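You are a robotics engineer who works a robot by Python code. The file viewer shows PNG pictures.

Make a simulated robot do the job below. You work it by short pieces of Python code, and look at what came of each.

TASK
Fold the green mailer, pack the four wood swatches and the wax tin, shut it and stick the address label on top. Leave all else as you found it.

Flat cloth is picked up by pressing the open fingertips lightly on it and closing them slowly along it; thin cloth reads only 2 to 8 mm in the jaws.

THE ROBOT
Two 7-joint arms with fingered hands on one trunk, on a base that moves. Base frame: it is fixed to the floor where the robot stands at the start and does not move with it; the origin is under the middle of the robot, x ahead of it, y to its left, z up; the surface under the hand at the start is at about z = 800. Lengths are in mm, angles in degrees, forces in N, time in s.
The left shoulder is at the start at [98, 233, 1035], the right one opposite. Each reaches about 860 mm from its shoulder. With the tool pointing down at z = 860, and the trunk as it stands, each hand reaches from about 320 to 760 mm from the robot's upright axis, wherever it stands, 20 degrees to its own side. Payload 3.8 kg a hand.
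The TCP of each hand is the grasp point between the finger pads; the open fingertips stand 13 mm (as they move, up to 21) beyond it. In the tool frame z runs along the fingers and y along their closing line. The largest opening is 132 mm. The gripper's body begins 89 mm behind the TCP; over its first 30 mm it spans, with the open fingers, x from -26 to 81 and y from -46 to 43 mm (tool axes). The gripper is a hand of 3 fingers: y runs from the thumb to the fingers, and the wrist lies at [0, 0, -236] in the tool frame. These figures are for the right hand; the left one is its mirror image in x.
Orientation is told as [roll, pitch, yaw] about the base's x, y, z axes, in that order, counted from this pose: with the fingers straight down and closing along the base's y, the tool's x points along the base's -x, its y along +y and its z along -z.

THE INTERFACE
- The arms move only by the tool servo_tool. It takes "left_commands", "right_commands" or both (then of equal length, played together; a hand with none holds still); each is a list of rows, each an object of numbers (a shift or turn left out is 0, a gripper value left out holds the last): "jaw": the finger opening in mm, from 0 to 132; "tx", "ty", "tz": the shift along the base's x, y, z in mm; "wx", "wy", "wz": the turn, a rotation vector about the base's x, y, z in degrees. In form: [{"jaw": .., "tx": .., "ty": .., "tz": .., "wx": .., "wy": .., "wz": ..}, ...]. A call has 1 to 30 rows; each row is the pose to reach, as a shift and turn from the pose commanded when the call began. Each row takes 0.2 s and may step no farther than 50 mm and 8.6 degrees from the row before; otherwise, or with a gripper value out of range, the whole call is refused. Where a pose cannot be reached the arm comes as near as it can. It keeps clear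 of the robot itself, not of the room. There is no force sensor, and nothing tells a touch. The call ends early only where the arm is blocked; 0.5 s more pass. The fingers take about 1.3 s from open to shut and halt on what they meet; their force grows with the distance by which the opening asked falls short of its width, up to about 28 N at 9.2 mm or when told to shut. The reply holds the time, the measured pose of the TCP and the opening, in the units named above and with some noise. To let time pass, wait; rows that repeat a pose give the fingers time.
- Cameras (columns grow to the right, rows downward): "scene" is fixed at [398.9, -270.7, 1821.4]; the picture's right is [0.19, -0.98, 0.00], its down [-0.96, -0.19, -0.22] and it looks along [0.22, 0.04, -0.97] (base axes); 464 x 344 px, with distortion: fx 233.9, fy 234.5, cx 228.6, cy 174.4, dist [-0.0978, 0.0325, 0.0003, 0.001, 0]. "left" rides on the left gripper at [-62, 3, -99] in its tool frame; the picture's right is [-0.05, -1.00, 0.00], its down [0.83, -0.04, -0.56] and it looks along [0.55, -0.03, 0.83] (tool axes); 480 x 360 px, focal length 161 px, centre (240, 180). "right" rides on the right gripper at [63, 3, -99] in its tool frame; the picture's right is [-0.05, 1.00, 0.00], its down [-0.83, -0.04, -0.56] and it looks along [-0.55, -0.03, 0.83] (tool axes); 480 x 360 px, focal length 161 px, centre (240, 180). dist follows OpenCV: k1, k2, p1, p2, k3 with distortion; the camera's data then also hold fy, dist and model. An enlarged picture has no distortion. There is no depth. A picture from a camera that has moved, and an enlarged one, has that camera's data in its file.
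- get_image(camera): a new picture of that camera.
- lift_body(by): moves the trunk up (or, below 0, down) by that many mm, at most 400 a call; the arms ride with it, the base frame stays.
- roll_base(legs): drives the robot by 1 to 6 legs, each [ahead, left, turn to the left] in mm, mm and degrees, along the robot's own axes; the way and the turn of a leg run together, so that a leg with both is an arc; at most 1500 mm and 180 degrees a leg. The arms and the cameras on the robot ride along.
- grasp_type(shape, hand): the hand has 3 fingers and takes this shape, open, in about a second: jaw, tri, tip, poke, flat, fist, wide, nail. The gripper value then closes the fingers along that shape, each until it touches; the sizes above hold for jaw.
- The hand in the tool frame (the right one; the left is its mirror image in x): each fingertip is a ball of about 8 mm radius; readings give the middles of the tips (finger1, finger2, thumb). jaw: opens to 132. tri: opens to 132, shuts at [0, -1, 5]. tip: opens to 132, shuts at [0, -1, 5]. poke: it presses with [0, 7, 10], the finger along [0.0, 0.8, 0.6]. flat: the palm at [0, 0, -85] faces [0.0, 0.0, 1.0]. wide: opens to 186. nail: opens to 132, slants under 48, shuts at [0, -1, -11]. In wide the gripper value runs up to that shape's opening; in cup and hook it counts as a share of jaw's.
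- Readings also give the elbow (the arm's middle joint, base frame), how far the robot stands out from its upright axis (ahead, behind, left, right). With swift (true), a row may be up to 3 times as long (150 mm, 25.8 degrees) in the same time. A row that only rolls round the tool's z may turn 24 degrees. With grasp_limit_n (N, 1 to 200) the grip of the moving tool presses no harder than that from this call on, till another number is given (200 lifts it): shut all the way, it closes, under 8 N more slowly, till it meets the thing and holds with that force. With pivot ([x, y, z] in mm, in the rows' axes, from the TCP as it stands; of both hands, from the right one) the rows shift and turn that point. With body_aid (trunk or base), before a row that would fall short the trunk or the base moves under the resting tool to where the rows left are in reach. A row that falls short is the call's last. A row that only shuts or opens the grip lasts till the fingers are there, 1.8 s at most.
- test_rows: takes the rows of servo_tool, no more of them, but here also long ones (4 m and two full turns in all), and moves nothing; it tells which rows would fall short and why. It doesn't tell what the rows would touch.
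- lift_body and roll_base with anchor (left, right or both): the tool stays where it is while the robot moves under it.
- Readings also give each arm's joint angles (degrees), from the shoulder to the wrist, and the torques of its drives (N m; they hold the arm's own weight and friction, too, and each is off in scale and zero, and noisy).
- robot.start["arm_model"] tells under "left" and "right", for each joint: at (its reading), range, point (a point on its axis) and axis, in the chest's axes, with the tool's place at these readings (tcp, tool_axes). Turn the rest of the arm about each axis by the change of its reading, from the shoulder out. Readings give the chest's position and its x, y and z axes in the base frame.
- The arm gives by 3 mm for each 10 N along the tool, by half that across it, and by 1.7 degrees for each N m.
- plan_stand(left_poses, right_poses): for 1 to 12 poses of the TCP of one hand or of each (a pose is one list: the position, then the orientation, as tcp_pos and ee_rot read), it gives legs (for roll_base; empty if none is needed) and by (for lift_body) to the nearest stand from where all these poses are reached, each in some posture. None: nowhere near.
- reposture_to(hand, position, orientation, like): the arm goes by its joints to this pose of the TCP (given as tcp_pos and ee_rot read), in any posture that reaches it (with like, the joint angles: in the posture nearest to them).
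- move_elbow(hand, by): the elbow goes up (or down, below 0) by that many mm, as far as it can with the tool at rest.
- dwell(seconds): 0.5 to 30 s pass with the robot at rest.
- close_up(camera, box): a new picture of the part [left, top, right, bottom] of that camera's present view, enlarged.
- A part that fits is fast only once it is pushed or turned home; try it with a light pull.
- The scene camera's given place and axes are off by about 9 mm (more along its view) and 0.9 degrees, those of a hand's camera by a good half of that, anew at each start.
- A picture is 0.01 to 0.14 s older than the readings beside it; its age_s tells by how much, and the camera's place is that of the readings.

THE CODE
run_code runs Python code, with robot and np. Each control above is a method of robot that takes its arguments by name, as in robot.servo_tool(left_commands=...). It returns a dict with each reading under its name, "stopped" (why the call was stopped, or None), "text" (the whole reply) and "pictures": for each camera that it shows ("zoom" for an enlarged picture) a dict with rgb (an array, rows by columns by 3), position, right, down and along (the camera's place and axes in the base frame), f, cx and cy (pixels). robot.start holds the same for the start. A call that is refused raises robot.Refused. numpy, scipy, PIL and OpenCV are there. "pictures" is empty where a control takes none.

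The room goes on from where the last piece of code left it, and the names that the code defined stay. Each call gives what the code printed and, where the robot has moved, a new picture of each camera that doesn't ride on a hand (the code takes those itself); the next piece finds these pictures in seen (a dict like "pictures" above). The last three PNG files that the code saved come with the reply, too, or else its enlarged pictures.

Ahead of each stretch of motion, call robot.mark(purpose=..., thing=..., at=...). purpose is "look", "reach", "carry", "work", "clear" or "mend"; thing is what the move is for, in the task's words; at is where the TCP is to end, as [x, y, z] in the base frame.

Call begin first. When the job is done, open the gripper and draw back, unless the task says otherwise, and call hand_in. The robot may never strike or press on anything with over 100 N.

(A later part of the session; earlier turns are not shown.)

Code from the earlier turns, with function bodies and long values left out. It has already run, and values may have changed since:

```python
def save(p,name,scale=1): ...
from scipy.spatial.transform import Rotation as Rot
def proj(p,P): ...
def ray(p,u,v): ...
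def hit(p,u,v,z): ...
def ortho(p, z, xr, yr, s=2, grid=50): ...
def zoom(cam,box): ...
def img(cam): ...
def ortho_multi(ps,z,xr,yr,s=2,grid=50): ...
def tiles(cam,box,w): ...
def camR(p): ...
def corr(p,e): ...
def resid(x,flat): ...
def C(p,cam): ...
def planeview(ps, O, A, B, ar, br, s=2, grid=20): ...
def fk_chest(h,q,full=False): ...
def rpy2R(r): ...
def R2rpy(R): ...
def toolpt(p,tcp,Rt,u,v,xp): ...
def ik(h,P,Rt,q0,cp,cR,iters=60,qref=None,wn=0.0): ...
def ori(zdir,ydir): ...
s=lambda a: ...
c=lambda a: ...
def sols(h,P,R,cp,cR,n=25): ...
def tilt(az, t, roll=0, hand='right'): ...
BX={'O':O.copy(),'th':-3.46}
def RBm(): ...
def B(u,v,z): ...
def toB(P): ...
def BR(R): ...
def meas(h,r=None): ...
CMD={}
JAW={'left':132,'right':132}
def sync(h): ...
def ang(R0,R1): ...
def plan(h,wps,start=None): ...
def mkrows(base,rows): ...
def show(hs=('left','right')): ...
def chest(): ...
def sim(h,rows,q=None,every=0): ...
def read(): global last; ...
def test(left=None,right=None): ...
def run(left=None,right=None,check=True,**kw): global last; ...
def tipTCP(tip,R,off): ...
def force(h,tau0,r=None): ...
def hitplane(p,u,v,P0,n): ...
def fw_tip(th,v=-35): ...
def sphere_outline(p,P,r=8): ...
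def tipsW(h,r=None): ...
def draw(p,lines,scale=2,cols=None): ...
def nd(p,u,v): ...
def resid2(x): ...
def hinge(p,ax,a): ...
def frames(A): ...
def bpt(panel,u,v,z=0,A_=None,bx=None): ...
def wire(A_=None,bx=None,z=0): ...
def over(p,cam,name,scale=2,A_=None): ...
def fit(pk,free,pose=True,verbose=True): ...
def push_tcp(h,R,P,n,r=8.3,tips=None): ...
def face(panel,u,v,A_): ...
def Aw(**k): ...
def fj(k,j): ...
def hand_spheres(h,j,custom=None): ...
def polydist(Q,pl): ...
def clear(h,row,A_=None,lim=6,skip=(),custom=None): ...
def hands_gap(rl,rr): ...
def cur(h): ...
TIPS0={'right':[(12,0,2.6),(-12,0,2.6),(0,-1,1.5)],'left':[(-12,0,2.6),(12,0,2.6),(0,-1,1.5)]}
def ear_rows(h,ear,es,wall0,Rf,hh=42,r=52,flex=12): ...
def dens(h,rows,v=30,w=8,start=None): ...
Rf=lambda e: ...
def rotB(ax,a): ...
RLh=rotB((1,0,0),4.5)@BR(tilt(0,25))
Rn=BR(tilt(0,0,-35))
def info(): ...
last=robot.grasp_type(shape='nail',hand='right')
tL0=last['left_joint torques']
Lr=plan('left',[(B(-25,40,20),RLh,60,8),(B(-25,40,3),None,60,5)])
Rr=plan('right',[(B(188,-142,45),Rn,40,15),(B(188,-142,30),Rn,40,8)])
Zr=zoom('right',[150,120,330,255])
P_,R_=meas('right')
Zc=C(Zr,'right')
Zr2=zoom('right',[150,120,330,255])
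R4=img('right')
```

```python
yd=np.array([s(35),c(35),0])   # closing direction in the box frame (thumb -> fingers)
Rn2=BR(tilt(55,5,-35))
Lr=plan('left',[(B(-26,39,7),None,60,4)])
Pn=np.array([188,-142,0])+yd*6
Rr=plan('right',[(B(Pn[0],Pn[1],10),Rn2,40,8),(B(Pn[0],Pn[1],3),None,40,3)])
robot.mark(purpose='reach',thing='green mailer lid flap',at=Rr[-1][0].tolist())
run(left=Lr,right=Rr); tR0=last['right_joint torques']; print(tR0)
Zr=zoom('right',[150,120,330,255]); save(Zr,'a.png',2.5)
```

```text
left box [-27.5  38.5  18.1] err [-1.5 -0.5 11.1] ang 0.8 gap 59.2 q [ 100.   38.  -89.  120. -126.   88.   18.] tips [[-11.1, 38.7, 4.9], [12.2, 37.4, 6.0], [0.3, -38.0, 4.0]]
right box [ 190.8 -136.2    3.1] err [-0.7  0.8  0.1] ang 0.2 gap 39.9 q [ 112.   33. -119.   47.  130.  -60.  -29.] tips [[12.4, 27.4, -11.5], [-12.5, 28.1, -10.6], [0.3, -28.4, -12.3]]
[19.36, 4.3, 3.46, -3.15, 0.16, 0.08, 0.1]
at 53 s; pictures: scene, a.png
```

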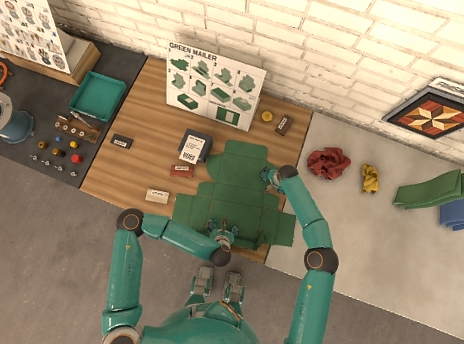

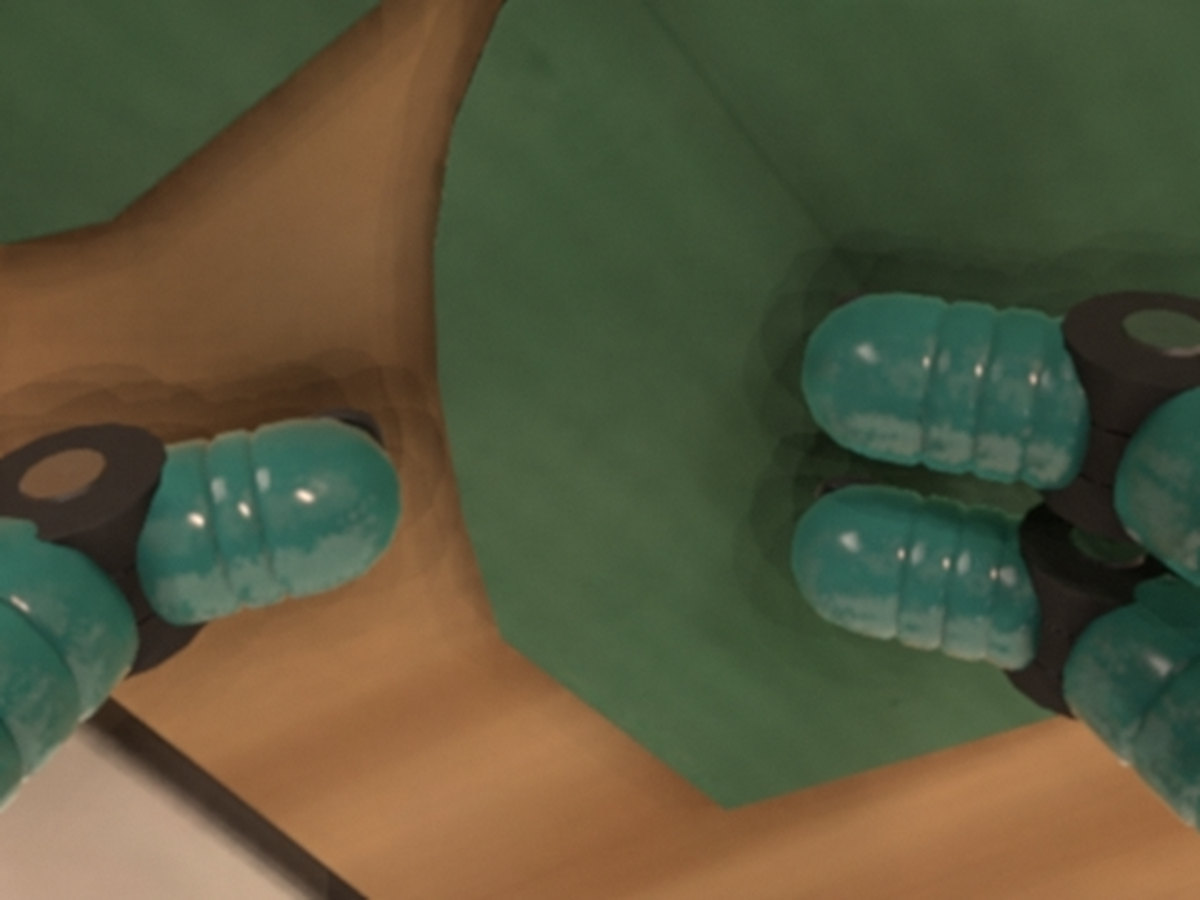

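```python
Rn2=BR(tilt(55,6.5,-35))
Rr=plan('right',[(B(Pn[0]+1,Pn[1]+1.5,-4.5),Rn2,40,2.5)])
run(right=Rr); print(force('right',tR0),force('left',tL0)); show(['left']); print(toB(tipsW('right')).round(1))
Zr=zoom('right',[150,120,330,255]); save(Zr,'a.png',2.5)
```

```text
right box [ 191.9 -135.2   -3.1] err [-0.6  0.4  1.4] ang 0.2 gap 39.9 q [ 112.   34. -118.   48.  129.  -58.  -29.] tips [[12.4, 27.4, -11.5], [-12.5, 28.1, -10.6], [0.3, -28.4, -12.3]]
[-1.6 -0.1  3. ] [ 0.6  4.5 20.5]
left box [-27.4  38.3  17.7] err [-1.4 -0.7 10.7] ang 0.7 gap 58.7 q [ 100.   38.  -89.  120. -126.   88.   18.] tips [[-11.1, 38.7, 4.9], [11.7, 36.6, 5.6], [-0.3, -38.5, 4.6]]
[[ 196.6 -106.8   11.5]
 [ 217.4 -120.5   10.7]
 [ 174.6 -159.2    5.9]]
at 55 s; pictures: scene, a.png
```

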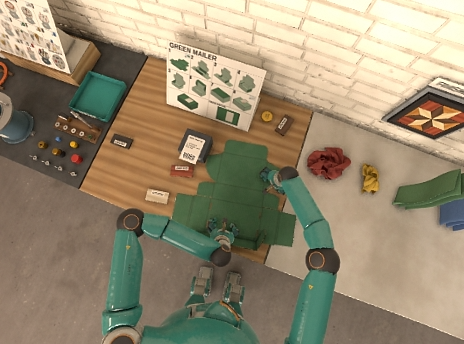

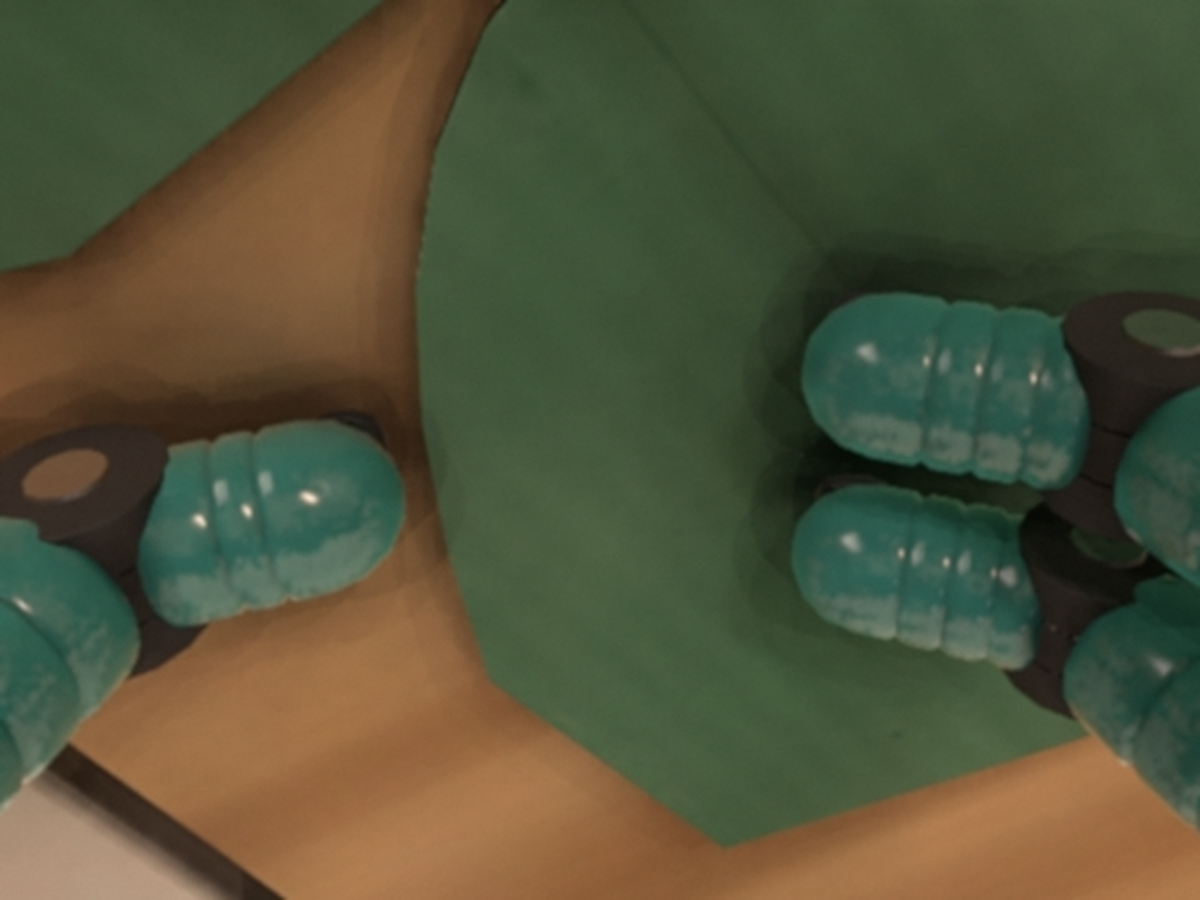

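```python
robot.mark(purpose='work',thing='green mailer lid flap',at=B(200,-125,25).tolist())
P0=toB(CMD['right'][0])
Rr=plan('right',[(B(*(P0+yd*9)),None,40,3)])
run(right=Rr); print(force('right',tR0)); print(toB(tipsW('right')).round(1))
Zr=zoom('right',[150,120,330,255]); save(Zr,'a.png',2.5)
```

```text
right box [ 196.8 -130.3   -3.8] err [-0.8 -2.1  0.7] ang 0.3 gap 40.2 q [ 111.   32. -117.   45.  129.  -59.  -30.] tips [[12.4, 27.4, -11.5], [-12.5, 28.1, -10.6], [0.5, -31.1, -12.7]]
[-1.8 -3.5  3.7]
[[ 201.6 -101.9   10.6]
 [ 222.4 -115.6    9.9]
 [ 177.9 -156.5    5.4]]
at 56 s; pictures: scene, a.png
```

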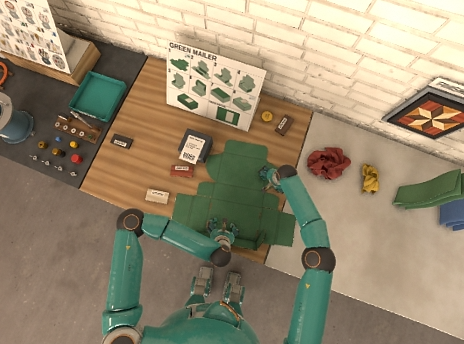

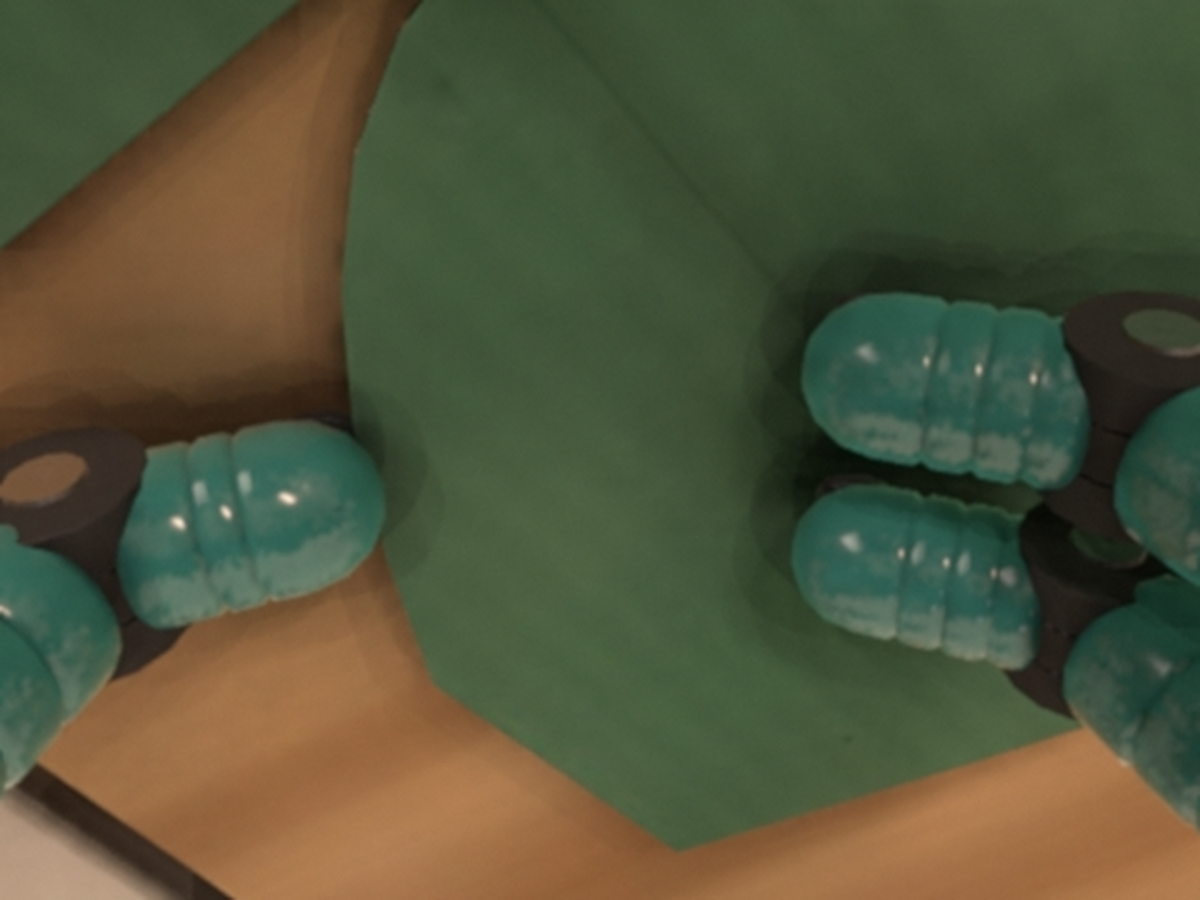

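```python
P0=toB(CMD['right'][0])
Rr=[(B(*(P0+np.array([0,dv,h]))),Rn2,40) for h,dv in ((3,0.3),(7,0.7),(12,1.3),(17,2),(22,3))]
run(right=Rr); print(force('right',tR0)); print(toB(tipsW('right')).round(1))
Zr=zoom('right',[150,120,330,255]); save(Zr,'a.png',2.5); R4=img('right'); over(R4,'right','b.png'); Z=zoom('scene',[200,135,300,210]); over(Z,'scene','c.png',2.5)
```

```text
right box [ 197.4 -124.1   19.3] err [-0.2  1.1  1.8] ang 0.2 gap 38.6 q [ 113.   32. -118.   47.  131.  -60.  -29.] tips [[12.4, 27.4, -11.5], [-12.5, 28.1, -10.6], [0.2, -27.0, -12.9]]
[-0.9 -0.5  0.1]
[[ 202.1  -95.8   33.9]
 [ 223.  -109.5   33.1]
 [ 181.  -147.2   29. ]]
at 58 s; pictures: scene, a.png, b.png, c.png
```

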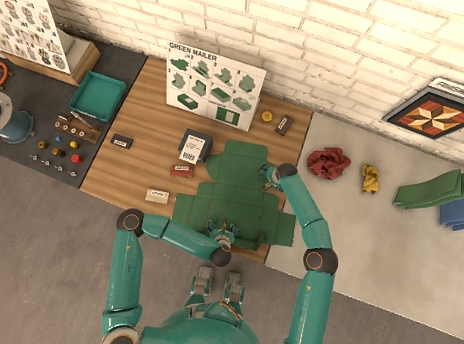

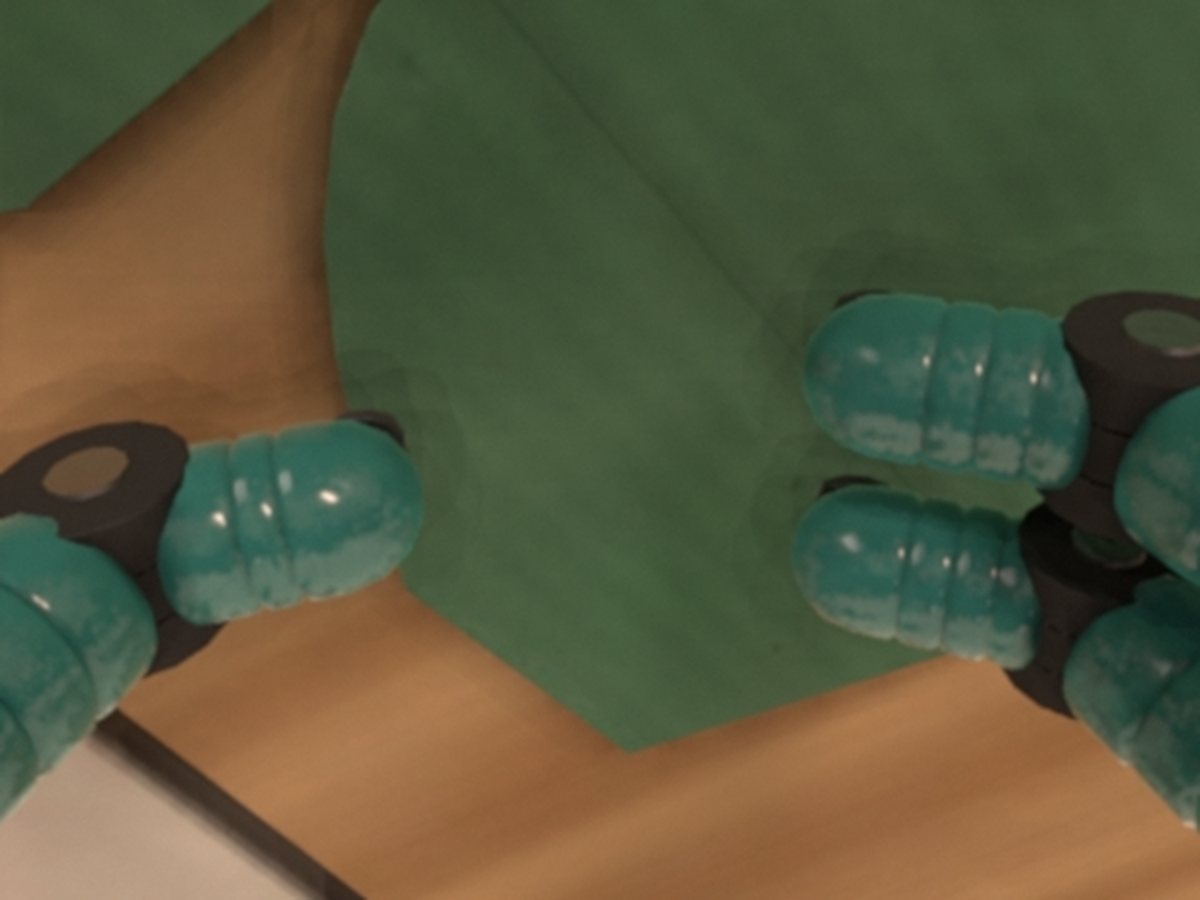

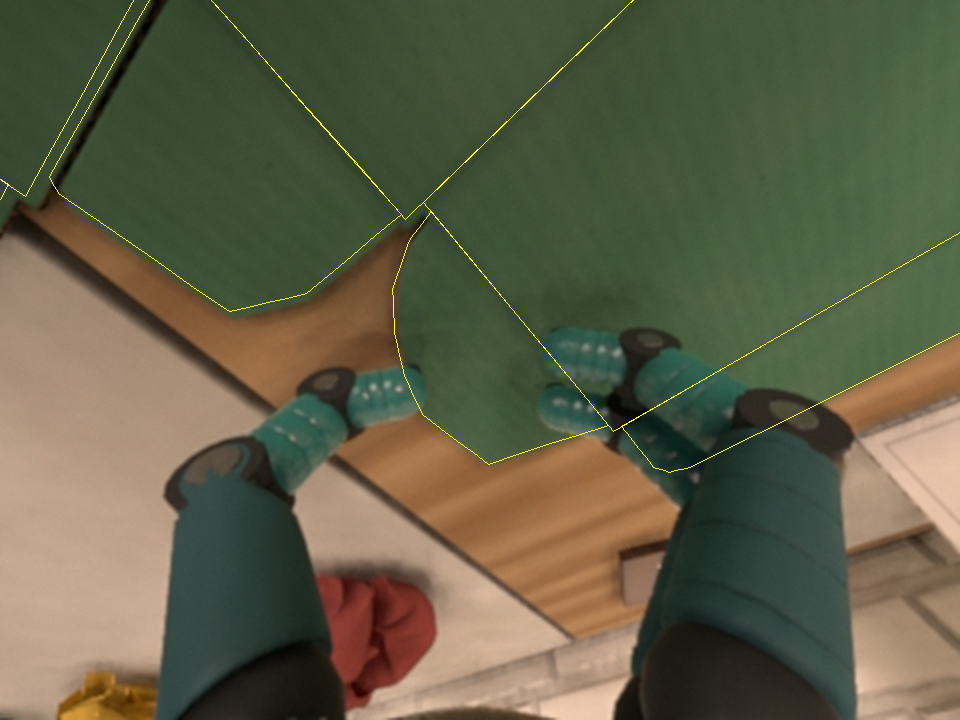

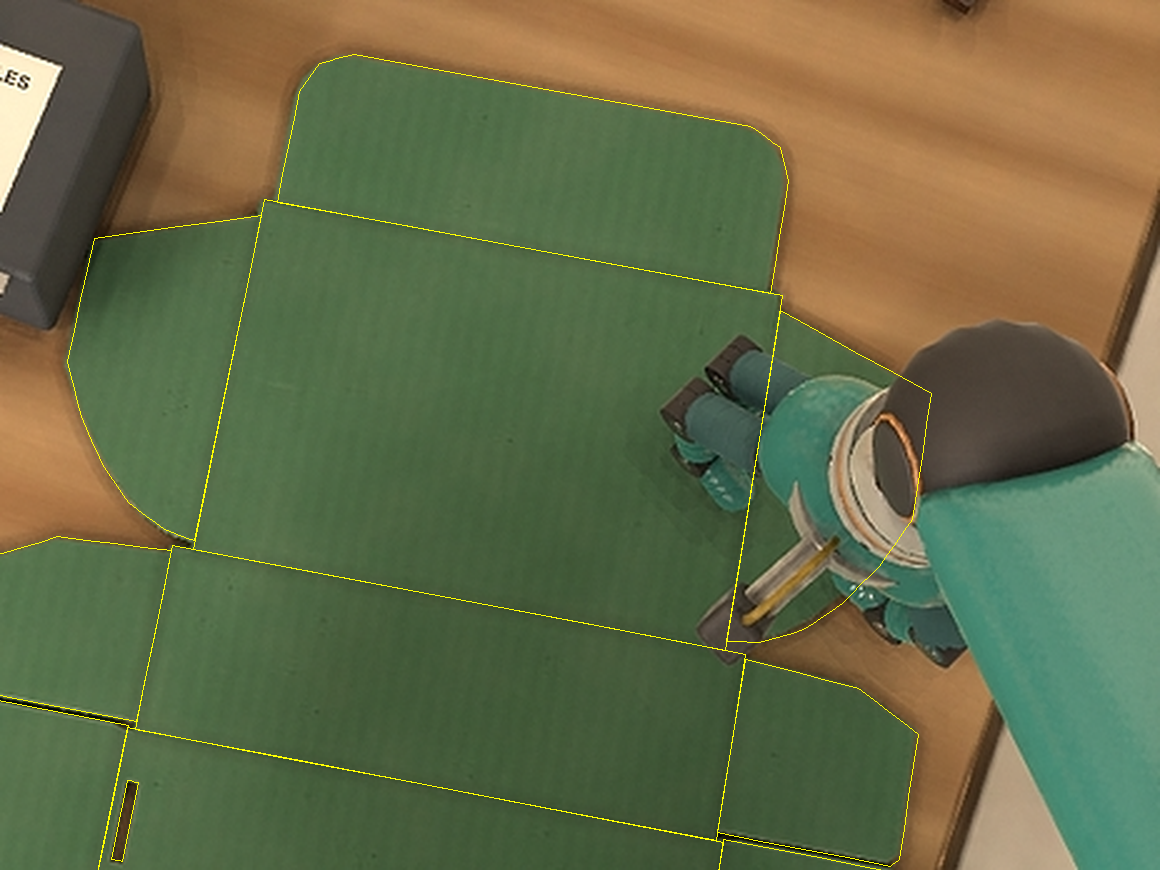

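```python
def lid_row(th,rad,v=-98,lean=22,az=0,lidb=0):
    # right hand behind the lid / back wall, turning with it
    R=BR(Rot.from_rotvec([0,-np.radians(th),0]).as_matrix()@tilt(90+az,90-lean,-90+az))
    A_=Aw(Bk=th,lid=lidb); P,n=face('lid' if rad>72.5 else 'Bk',74+rad,v,A_)
    return (push_tcp('right',R,P,n,tips=TIPS0['right']),R,0),A_
def lid_row2(th,rad,roll,tl,v=-98,az=0):
    R=BR(Rot.from_rotvec([0,-np.radians(roll),0]).as_matrix()@tilt(90+az,tl,-90+az))
    A_=Aw(Bk=th); P,n=face('lid' if rad>72.5 else 'Bk',74+rad,v,A_)
    return (push_tcp('right',R,P,n,tips=TIPS0['right']),R,0),A_
RLp=BR(tilt(0,20,-90)); PLp=B(-25,-15,8.3)-RLp@np.array([0,74,5.]); Lhold=(PLp,RLp,132)
print(toB(PLp),clear('left',Lhold,Aw(Bk=138),lim=15))
rows=[]
for th,rad,roll,tl in [(20,125,5,70),(30,115,18,70),(45,100,35,70),(60,88,50,70),(75,76,65,70),(90,66,80,70),(105,64,95,70),(120,64,110,70),(138,64,126,70)]:
    rw,A_=lid_row2(th,rad,roll,tl); rows.append(rw); print(th,toB(rw[0]).round(0),clear('right',rw,A_,lim=8),hands_gap(Lhold,rw))
pre=plan('right',[(B(190,-150,80),BR(tilt(80,25,-55)),132,30),(B(195,-215,30),BR(tilt(90,70,-90)),0,30),(B(195,-100,19),None,0,30)])
q=sim('right',pre,every=4); sim('right',dens('right',rows,start=pre[-1]),q,every=3)
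```

```text
[-96.24735465 -15.         -12.3110275 ] {'base': ('f1tip', 0.3), 'F': ('f2_1', 6.1), 'tuck': ('wrist', -8.7), 'table': ('thtip', -46.9)}
20 [ 196. -104.   22.] {'lid': ('f1_3', -0.3), 'fR': ('f1_1', -12.0), 'table': ('f2tip', 4.7)} ('f1tip', 'th_1', 200)
30 [ 182. -104.   38.] {'lid': ('f1_3', -0.8), 'eBR': ('th_1', -0.2), 'fR': ('f1_1', -10.5)} ('f1tip', 'th_1', 188)
45 [ 158. -104.   54.] {'Bk': ('th_2', 7.3), 'lid': ('f1_3', -1.2), 'eBR': ('th_1', -12.3), 'fR': ('f1_1', -11.8)} ('f1tip', 'th_1', 170)
60 [ 134. -104.   63.] {'Bk': ('th_2', 3.5), 'lid': ('f1_3', -1.2), 'eBR': ('th_1', -12.3), 'fR': ('f1_1', -11.8)} ('f1tip', 'th_1', 156)
75 [ 112. -104.   65.] {'Bk': ('f1tip', 1.5), 'lid': ('f1_3', -1.2), 'eBR': ('th_1', -12.3), 'fR': ('f1_1', -11.8)} ('f1tip', 'th_1', 143)
90 [  94. -104.   63.] {'Bk': ('f1_3', -0.5), 'lid': ('f1_3', -1.2), 'eBR': ('th_1', -12.3), 'fR': ('f1_1', -11.8)} ('f1_3', 'f1tip', 126)
105 [  77. -104.   64.] {'Bk': ('f1_3', -1.1), 'lid': ('f1_3', -1.2), 'eBR': ('th_1', -12.3), 'fR': ('f1_1', -11.8)} ('f1_2', 'f1tip', 112)
120 [  60. -104.   63.] {'Bk': ('f1_3', -1.1), 'lid': ('f1_3', -1.2), 'eBR': ('th_1', -12.3), 'sR': ('palm', 7.8), 'iR': ('palm', 2.4), 'fR': ('f1_1', -11.8), 'table': ('wrist', -10.3)} ('f1_2', 'f1tip', 98)
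138 [  41. -104.   55.] {'Bk': ('f1_3', -0.7), 'lid': ('f1_3', -0.8), 'eBR': ('th_1', -11.1), 'oR': ('cam', -17.2), 'sR': ('cam', -9.1), 'iR': ('palm', -13.9), 'fR': ('f1_1', -10.5), 'table': ('wrist', -37.8)} ('f1_2', 'f1tip', 83)
0 [ 110.   37. -108.   48.  126.  -63.  -26.] 0.0 38
4 [ 98.  49. -79.  50. 123. -70. -17.] 0.0 41
8 [ 85.  41. -54.  22. 127. -86. -22.] 17.1 20
12 [ 78.  46. -44.  22. 138. -85. -16.] 82.6 20
right n 16 worst err, margin [151.1   9.8] end q [ 75.  34. -37.  19. 127. -81. -11.]
0 [ 75.  32. -33.  19. 124. -81. -15.] 58.6 17
3 [ 66.  35. -23.  47. 116. -73. -23.] 0.0 42
6 [ 53.  35. -14.  67. 110. -66. -32.] 0.0 49
9 [ 42.  31.  -5.  80. 107. -63. -51.] 0.0 52
12 [ 35.  24.   2.  85. 107. -65. -76.] 0.0 47
15 [  32.   17.    8.   84.  109.  -71. -103.] 0.0 40
right n 18 worst err, margin [58.6  8.8] end q [  31.   13.   11.   81.  111.  -77. -123.]
at 58 s; pictures: none, as the robot has not moved
```

```python
def basepose(): x_,y_,h_=last['robot x, y, heading']; return np.array([x_,y_,0.]),h_
def chest_at(xy,hd,dz=0):
    b,h0=basepose(); cp,cR=chest(); Rz=Rot.from_euler('z',hd-h0,degrees=True).as_matrix()
    return np.array([xy[0],xy[1],dz])+Rz@(cp-b),Rz@cR
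def sim(h,rows,q=None,every=0,ch=None,quiet=False):
    q=np.array(last[h+'_joint angles'] if q is None else q,float); cp,cR=ch or chest(); worst=(0,99)
    for i,(P,R,j) in enumerate(rows):
        q,e,m,el=ik(h,P,R,q,cp,cR,iters=12 if i else 40,wn=0.05); worst=(max(worst[0],e),min(worst[1],m))
        if every and i%every==0: print(i,q.round(0),round(e,1),round(m))
    if not quiet: print(h,'n',len(rows),'worst err, margin',np.round(worst,1),'end q',q.round(0))
    return q
def lid_row3(th,rad,az,tl,roll,v=-98):
    R=tilt(az,tl,az-180); R=R@Rot.from_euler('z',roll,degrees=True).as_matrix(); R=BR(R)
    A_=Aw(Bk=th); P,n=face('lid' if rad>72.5 else 'Bk',74+rad,v,A_)
    return (push_tcp('right',R,P,n,tips=TIPS0['right']),R,0),A_
for sg in (1,-1):
  rows=[]
  for th,rad,az,tl,roll in [(20,125,92,70,8),(30,118,95,76,18),(45,105,100,82,30),(60,92,105,84,42),(75,80,110,82,55),(90,68,115,78,68),(105,64,115,72,78),(120,64,115,65,85),(138,64,112,58,90)]:
    rw,A_=lid_row3(th,rad,az,tl,sg*roll); rows.append(rw); print(th,toB(rw[0]).round(0),clear('right',rw,A_,lim=4),hands_gap(Lhold,rw))
```

```text
20 [ 194. -104.   22.] {'lid': ('f1tip', 0.8), 'fR': ('th_2', -9.7)} ('f1tip', 'th_1', 201)
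30 [ 179. -103.   39.] {'lid': ('f1tip', 1.0), 'fR': ('th_2', -10.5)} ('f1tip', 'th_1', 195)
45 [ 153. -102.   60.] {'lid': ('th_3', -1.6), 'fR': ('th_2', -10.0)} ('f1tip', 'f2tip', 177)
60 [133. -99.  76.] {'lid': ('th_3', -2.6), 'fR': ('th_2', -9.0)} ('f1tip', 'f2tip', 161)
75 [114. -97.  79.] {'Bk': ('f2tip', 2.5), 'lid': ('f2tip', 1.1), 'fR': ('th_1', -10.8)} ('f1_3', 'f2tip', 145)
90 [ 94. -95.  71.] {'Bk': ('f2tip', 0.7), 'lid': ('f2tip', 2.2)} ('f1_3', 'f2tip', 126)
105 [ 78. -95.  66.] {'Bk': ('f2tip', 0.4)} ('f1_3', 'f2tip', 112)
120 [ 62. -95.  61.] {'Bk': ('f2tip', 0.1), 'lid': ('f2tip', 3.9), 'eBR': ('f2_3', 2.7)} ('f1_2', 'f2tip', 98)
138 [ 45. -96.  50.] {'Bk': ('f2tip', -0.2), 'lid': ('f2tip', 3.3), 'eBR': ('f2_2', -0.6)} ('f1_3', 'f2tip', 83)
20 [ 197. -104.   22.] {'lid': ('f1_3', -0.6), 'fR': ('f1_1', -11.7)} ('f1tip', 'th_1', 204)
30 [ 185. -103.   39.] {'lid': ('f1_3', 0.5), 'fR': ('f1_1', -7.8)} ('f1tip', 'th_1', 200)
45 [ 162. -101.   56.] {'lid': ('f1tip', 0.5), 'fR': ('f1_3', 2.1)} ('f1tip', 'f1tip', 187)
60 [137. -99.  65.] {'lid': ('f1tip', 0.6), 'fR': ('f1tip', 2.6)} ('f1tip', 'f1tip', 166)
75 [115. -98.  67.] {'Bk': ('f1tip', 3.7), 'lid': ('f1tip', 0.6), 'fR': ('f1tip', 2.7)} ('f1_3', 'f1tip', 146)
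90 [ 95. -97.  63.] {'Bk': ('f1tip', 0.6), 'lid': ('f1tip', 1.1)} ('f1_3', 'f1tip', 127)
105 [ 79. -96.  62.] {'Bk': ('f1tip', 0.6), 'lid': ('f1tip', 3.0)} ('f1_2', 'f1tip', 112)
120 [ 62. -96.  59.] {'Bk': ('f1tip', 0.7), 'lid': ('f1tip', 3.1)} ('f1_2', 'f1tip', 98)
138 [ 44. -96.  51.] {'Bk': ('f1tip', 0.8), 'lid': ('f1tip', 3.0)} ('f1_2', 'f1tip', 83)
at 58 s; pictures: none, as the robot has not moved
```

```python
LID=[(20,125,92,70,-8),(30,118,95,76,-18),(45,105,100,82,-30),(60,92,105,84,-42),(75,80,110,82,-55),(90,68,115,78,-68),(105,64,115,72,-78),(120,62,115,65,-85),(138,62,112,58,-90)]
lidrows=[lid_row3(*k)[0] for k in LID]
pre=plan('right',[(B(190,-150,80),BR(tilt(80,25,-55)),132,30),(B(195,-215,30),lidrows[0][1],0,30),(lidrows[0][0],None,0,30)])
RLv=BR(tilt(0,0,-90))
Lpre=plan('left',[(B(-50,10,110),BR(tilt(0,10,-45)),60,30),(B(-88,-15,100),RLv,50,30),(B(-88,-15,36),None,50,30),(B(-88,-15,186),None,0,30),(B(-88,-15,36),None,0,30),(PLp,RLp,132,30)])
for (uu,vv,hd,dz) in [(-465,0,0,0),(-455,-100,17,0),(-440,-120,22,0),(-440,-60,12,0),(-420,0,0,0),(-455,-80,15,-50)]:
    ch=chest_at(B(uu,vv,0),BX['th']+hd,dz); print(uu,vv,hd,dz)
    q=sim('right',pre,ch=ch); q=sim('right',dens('right',lidrows,start=pre[-1]),q,ch=ch); sim('left',Lpre,ch=ch)
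```

```text
-465 0 0 0
right n 15 worst err, margin [164.7   9. ] end q [ 69.  38. -37.  21. 128. -75. -14.]
right n 17 worst err, margin [153.7   4.5] end q [ 63.  39. -27.  68. 108. -93. -84.]
left n 28 worst err, margin [ 0.  22.8] end q [ 112.   28. -103.  121. -120.   74.  -54.]
-455 -100 17 0
right n 15 worst err, margin [ 0.  24.4] end q [ 55.  44. -21.  56. 120. -69.  -5.]
right n 17 worst err, margin [ 0.  19.5] end q [ 44.  46. -14.  92. 104. -82. -68.]
left n 28 worst err, margin [ 0.  20.8] end q [ 109.   31. -102.  123. -125.   71.  -71.]
-440 -120 22 0
right n 15 worst err, margin [ 0. 17.] end q [ 46.  50. -19.  68. 122. -62.  -1.]
right n 17 worst err, margin [ 0.  23.4] end q [ 36.  48.  -8.  99. 102. -79. -64.]
left n 28 worst err, margin [ 0. 20.] end q [ 109.   30. -102.  124. -126.   70.  -74.]
-440 -60 12 0
right n 15 worst err, margin [ 0.  25.8] end q [ 58.  43. -23.  54. 120. -73.  -7.]
right n 17 worst err, margin [ 0.  16.9] end q [ 46.  47. -17.  91. 107. -83. -71.]
left n 28 worst err, margin [ 0.  19.2] end q [ 111.   27. -103.  125. -124.   73.  -61.]
-420 0 0 0
right n 15 worst err, margin [817.4   0. ] end q [ 170.  -23.  -53.    2.   90.  -81. -172.]
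right n 17 worst err, margin [1070.2    0. ] end q [ -66.  147.   90.    2.  130. -115. -172.]
left n 28 worst err, margin [ 0.  15.9] end q [ 113.   24. -104.  127. -121.   77.  -45.]
-455 -80 15 -50
right n 15 worst err, margin [ 0.  22.7] end q [ 58.  48. -22.  61. 122. -71.   0.]
right n 17 worst err, margin [ 0.  18.2] end q [ 48.  50. -13.  94. 108. -84. -64.]
left n 28 worst err, margin [ 0.  18.2] end q [ 117.   32.  -99.  126. -116.   72.  -69.]
at 58 s; pictures: none, as the robot has not moved
```

```python
robot.mark(purpose='mend',thing='green mailer (lift it by the front wall to get under the lid)',at=B(-90,-15,36).tolist())
Lr=plan('left',[(B(-27,38,32),None,60,15),(B(-45,15,92),BR(tilt(0,12,-35)),60,30),(B(-92,-15,100),RLv,60,30)])
Rr=plan('right',[(B(180,-165,70),BR(tilt(70,15,-50)),40,20)])
print([clear('left',r_) for r_ in Lr]); 
run(left=Lr,right=Rr)
def goto(xy,hd,anchor=None):
    global last
    b,h0=basepose(); d=np.array(xy[:2])-b[:2]; dh=hd-h0; a=np.radians(h0+dh/2)
    k=1 if abs(dh)<1e-3 else np.radians(dh/2)/np.sin(np.radians(dh/2))
    leg=[float(k*(d[0]*np.cos(a)+d[1]*np.sin(a))),float(k*(-d[0]*np.sin(a)+d[1]*np.cos(a))),float(dh)]
    last=robot.roll_base(legs=[leg],**({'anchor':anchor} if anchor else {})); info(); sync('left'); sync('right')
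goto(B(-455,-100,0),BX['th']+17,'both')
last=robot.grasp_type(shape='jaw',hand='right'); JAW['right']=132; show()
```

```text
[{'base': ('f2tip', 4.9)}, {}, {}, {}, {}, {}, {}, {}, {}, {}, {}, {}, {}, {}, {}]
left box [-93.6 -15.  101.2] err [-1.6  0.   1.2] ang 0.0 gap 59.7 q [110.  37. -79. 112. -87.  84. -81.] tips [[-11.1, 38.7, 4.9], [12.1, 38.5, 4.5], [-0.5, -40.0, 3.7]]
right box [ 180.3 -164.    72.5] err [0.3 1.  2.5] ang 0.1 gap 38.9 q [ 119.   48. -118.   63.  136.  -55.  -19.] tips [[12.4, 27.4, -11.5], [-12.5, 28.1, -10.6], [0.5, -29.8, -11.5]]
['time: 64.7', 'trunk travel left (down, up): [-427.0, 55.0]', 'robot x, y, heading: [-35.5, -405.7, 18.7]', 'stands out: [655.0, 280.0, 332.0, 484.0]', 'chest position: [-12.7, -394.0, 1128.4]', 'chest axes: [[0.8931, 0.297, -0.3379], [-0.3155, 0.9489, 0.0002], [0.3207, 0.1064, 0.9412]]']
left box [-91.8 -11.7 100. ] err [0.  0.2 0. ] ang 0.0 gap 59.7 q [111.  36. -79. 112. -87.  84. -98.] tips [[-11.1, 38.7, 4.9], [12.1, 38.5, 4.5], [-0.5, -40.0, 3.7]]
right box [ 181.4 -159.5   71.8] err [ 0.   0.3 -0.2] ang 0.0 gap 131.2 q [ 128.   64. -130.   88.  129.  -42.    2.] tips [[11.4, 72.6, 6.4], [-11.7, 73.5, 6.1], [0.2, -73.3, 5.1]]
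at 66 s; pictures: scene
```

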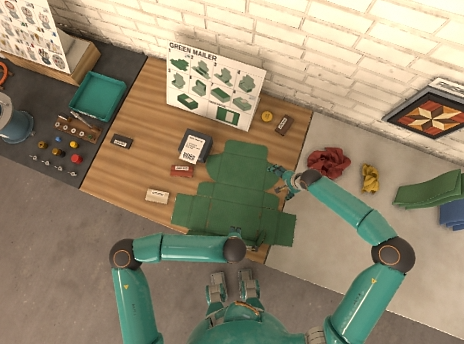

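```python
Z=zoom('scene',[165,135,305,270]); over(Z,'scene','c.png',2.5)
Lr=plan('left',[(B(-90,-15,60),RLv,50,12),(B(-87,-15,38),None,25,8)])
Rr=plan('right',[(B(195,-215,34),lidrows[0][1],0,20,7),(B(197,-205,23),None,0,10)])
print([clear('left',r_,lim=3) for r_ in Lr],[clear('right',r_) for r_ in Rr])
run(left=Lr,right=Rr)
over(img('left'),'left','a.png'); over(img('right'),'right','b.png')
```

```text
[{}, {}, {}, {}, {}, {}, {}] [{}, {}, {}, {}, {}, {}, {}, {}, {}, {}, {}, {'table': ('f2tip', 5.9)}]
left box [-87.1 -15.3  39.7] err [-0.1 -0.3  1.7] ang 0.1 gap 24.0 q [106.  33. -84. 109. -94.  80. -99.] tips [[-11.6, 20.0, 5.2], [12.1, 19.8, 4.5], [-0.4, -21.1, 3.4]]
right box [ 196.8 -204.7   21.4] err [-0.2  0.3 -1.6] ang 0.3 gap 0.0 q [ 60.  64. -55.  53. 160. -69. -24.] tips [[11.9, 4.1, 6.2], [-12.7, 4.7, 5.9], [-0.6, -7.8, 5.2]]
at 69 s; pictures: scene, c.png, a.png, b.png
```

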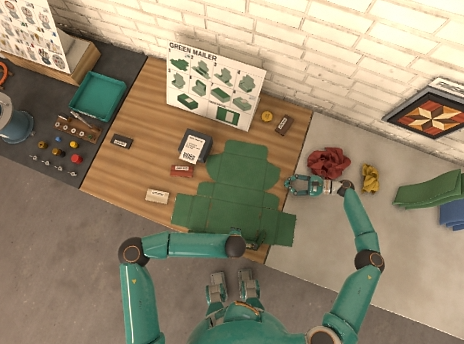

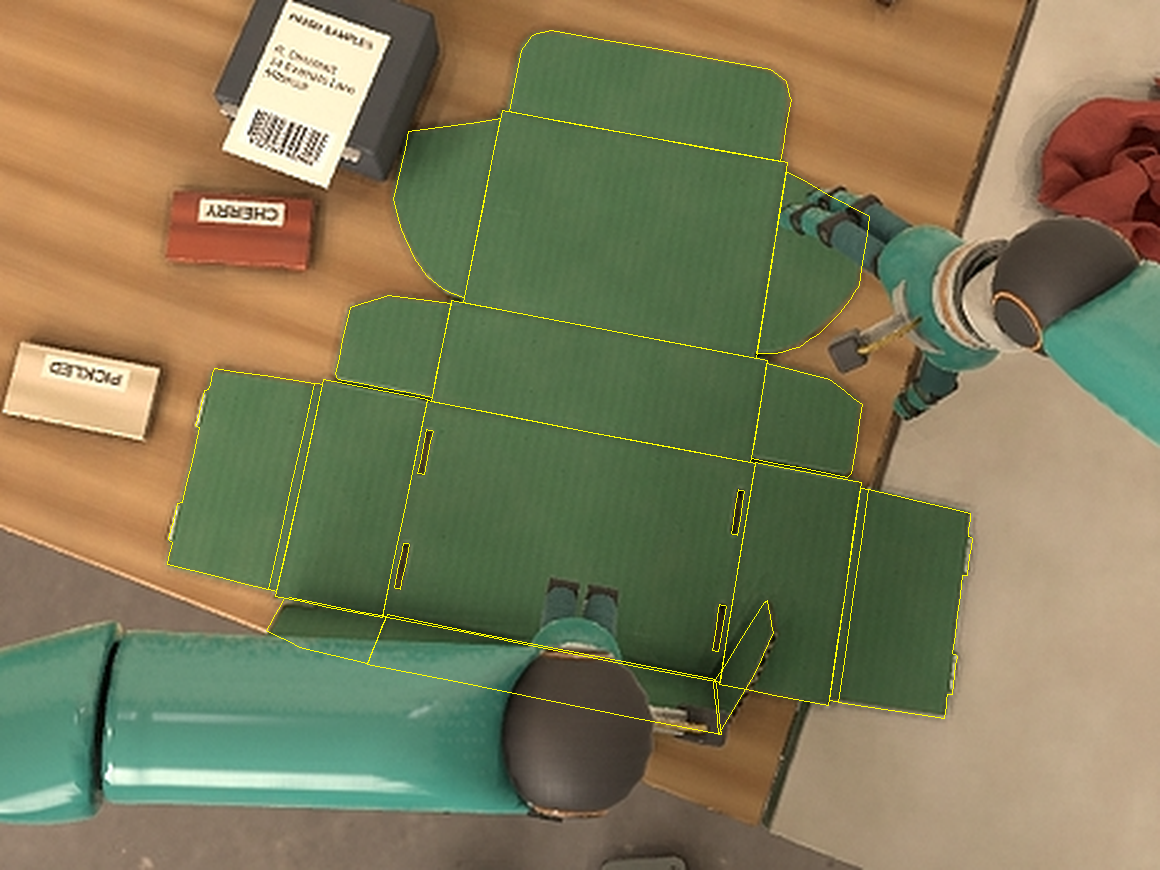

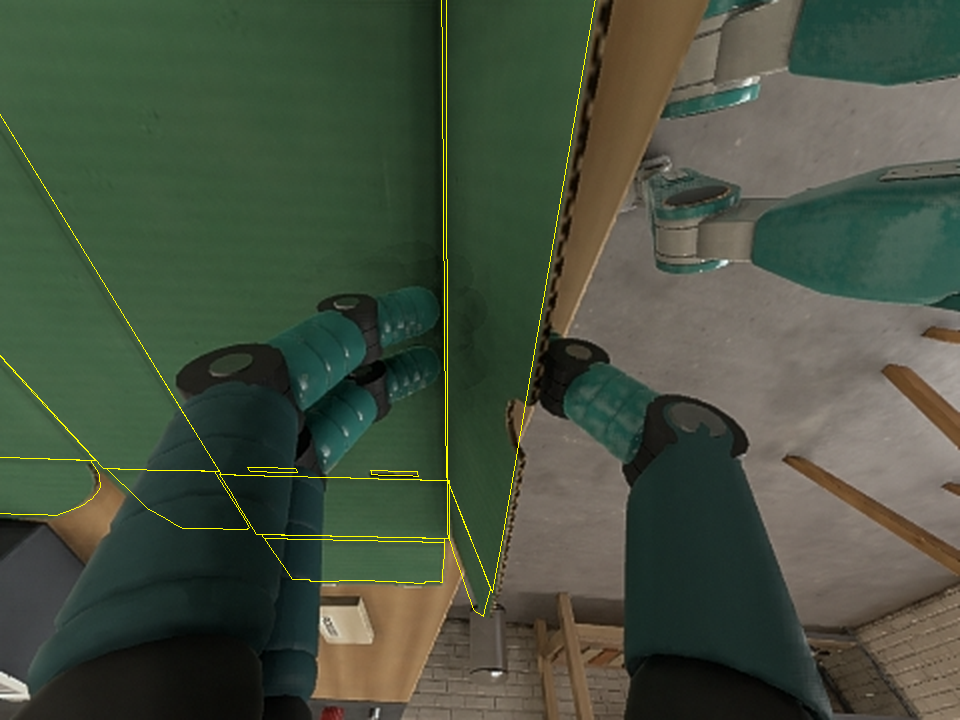

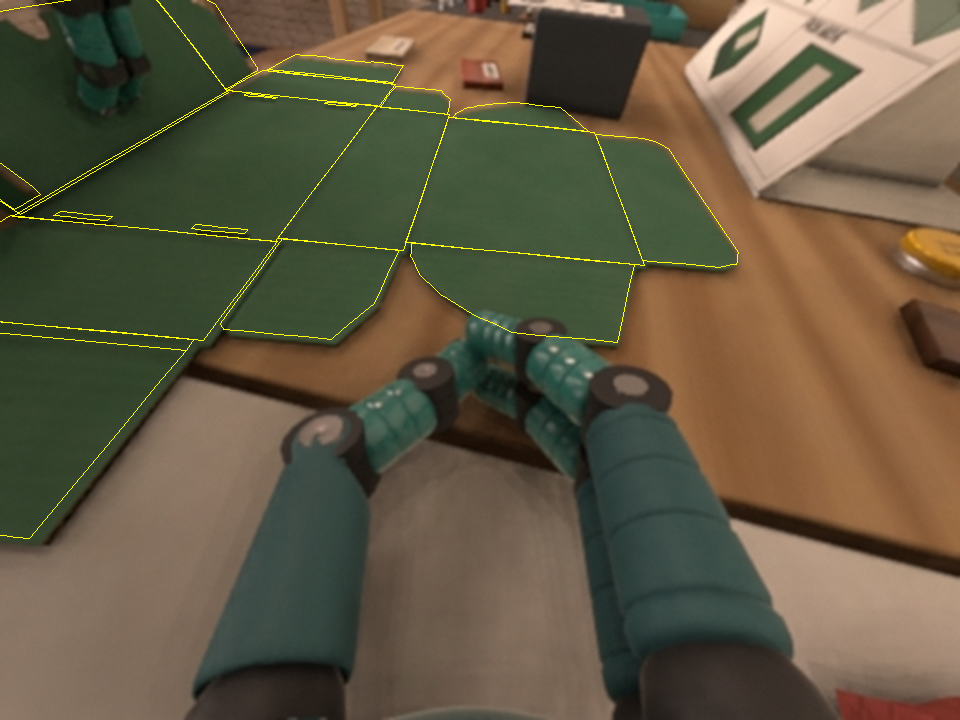

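```python
P0=toB(CMD['left'][0])
Lr=[(B(*P0),RLv,0)]+plan('left',[(B(P0[0]+2,P0[1]-2,P0[2]+20),None,0,10),(B(P0[0]+14,P0[1]-8,P0[2]+150),None,0,26)],start=(CMD['left'][0],RLv,0))
robot.mark(purpose='carry',thing='green mailer (lift its front)',at=Lr[-1][0].tolist())
run(left=Lr,grasp_limit_n=14)
R4=img('right'); save(R4,'b.png',2); Z=zoom('scene',[165,135,350,275]); over(Z,'scene','c.png',2.5)
```

```text
left box [-74.9 -23.  189.1] err [-1.9 -0.   1.1] ang 0.2 gap 0.0 q [ 118.   36.  -72.  105.  -77.   92. -102.] tips [[-12.2, 8.9, 5.6], [11.9, 9.6, 4.1], [-0.1, -6.0, 3.9]]
at 72 s; pictures: scene, b.png, c.png
```

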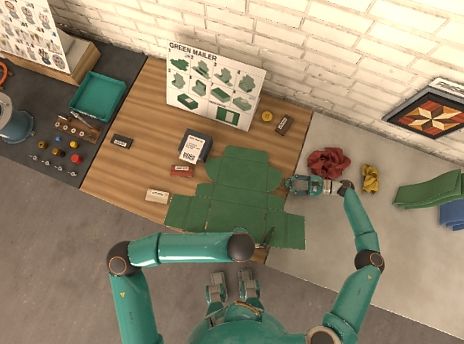

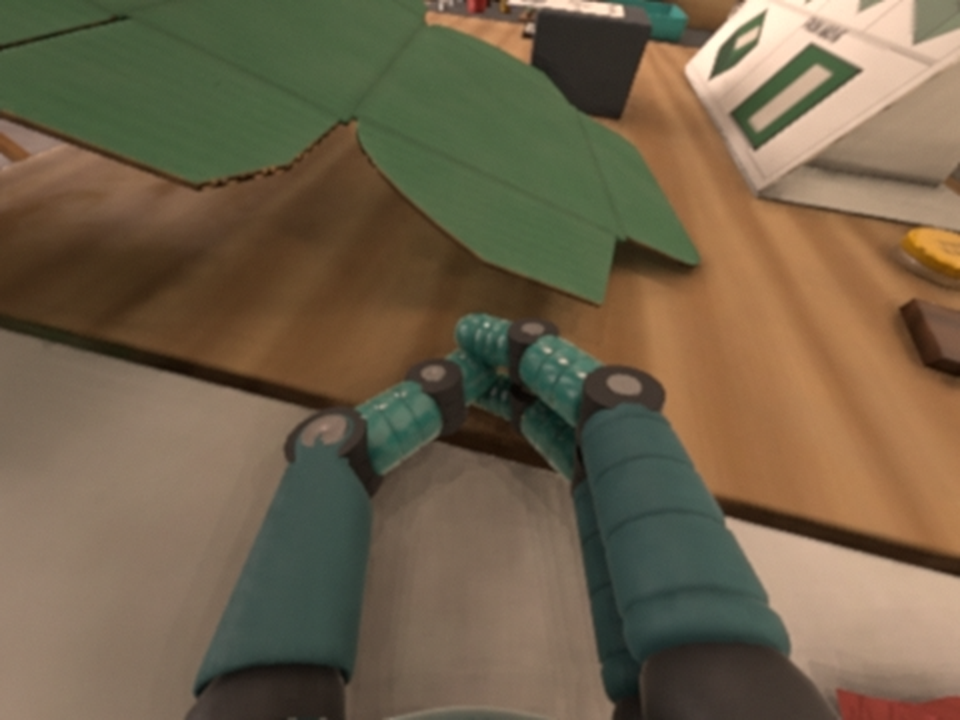

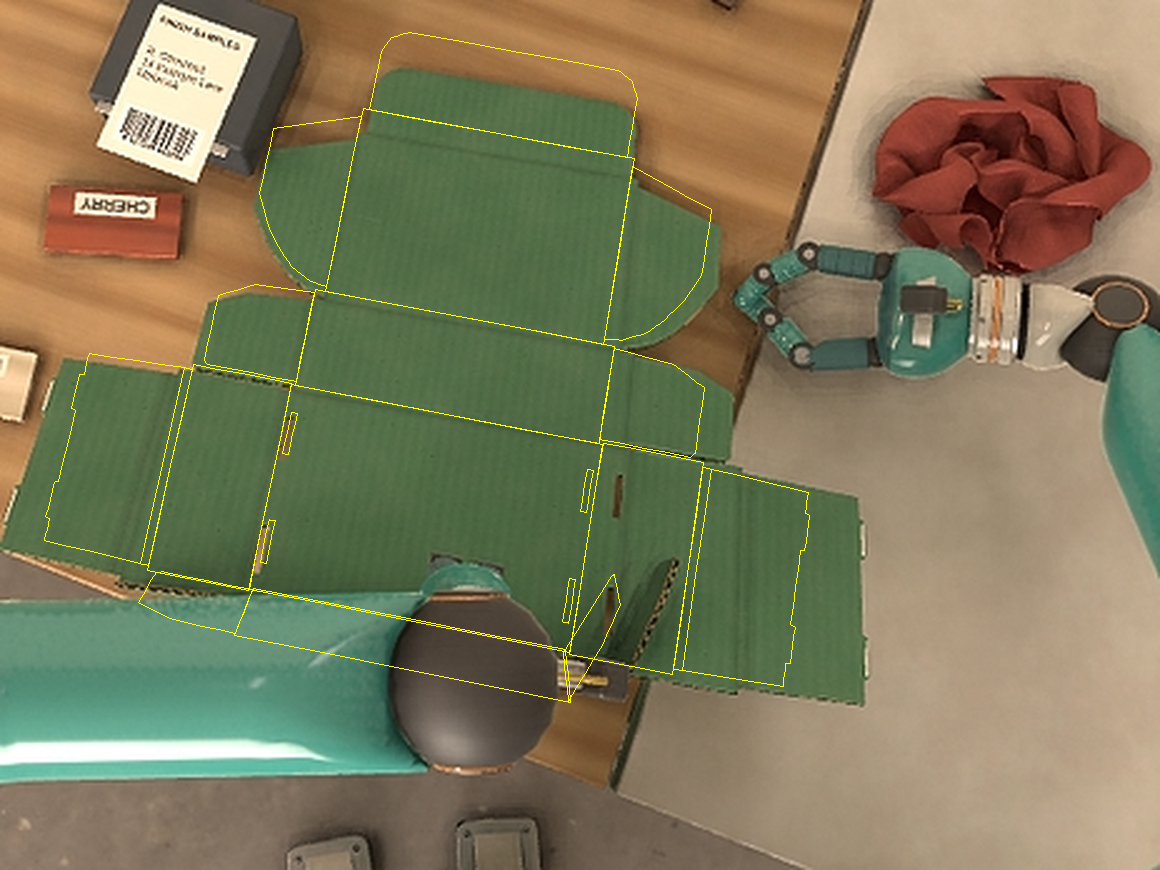

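```python
Lr=plan('left',[(B(-42,-23,253),None,0,24)])
Rr=[cur('right')]+plan('right',[(B(172,-190,23),None,0,20),(B(170,-106,23),None,0,22)])
robot.mark(purpose='reach',thing='green mailer lid (get under it)',at=Rr[-1][0].tolist())
run(left=Lr,right=Rr)
R4=img('right'); save(R4,'b.png',2); Z=zoom('scene',[165,135,350,275]); over(Z,'scene','c.png',2.5)
```

```text
left box [-43.6 -24.6 256.4] err [-1.6 -1.6  3.4] ang 0.3 gap 0.0 q [ 124.   34.  -69.   93.  -72.   97. -109.] tips [[-12.2, 8.9, 5.6], [12.3, 8.2, 4.9], [-0.1, -6.0, 3.9]]
right box [ 172.2 -105.9   22.3] err [ 2.2  0.1 -0.7] ang 0.3 gap 0.0 q [ 54.  56. -39.  68. 139. -57.  -9.] tips [[11.7, -0.1, 3.0], [-12.2, 0.2, 2.8], [-0.1, -1.7, 1.3]]
at 74 s; pictures: scene, b.png, c.png
```

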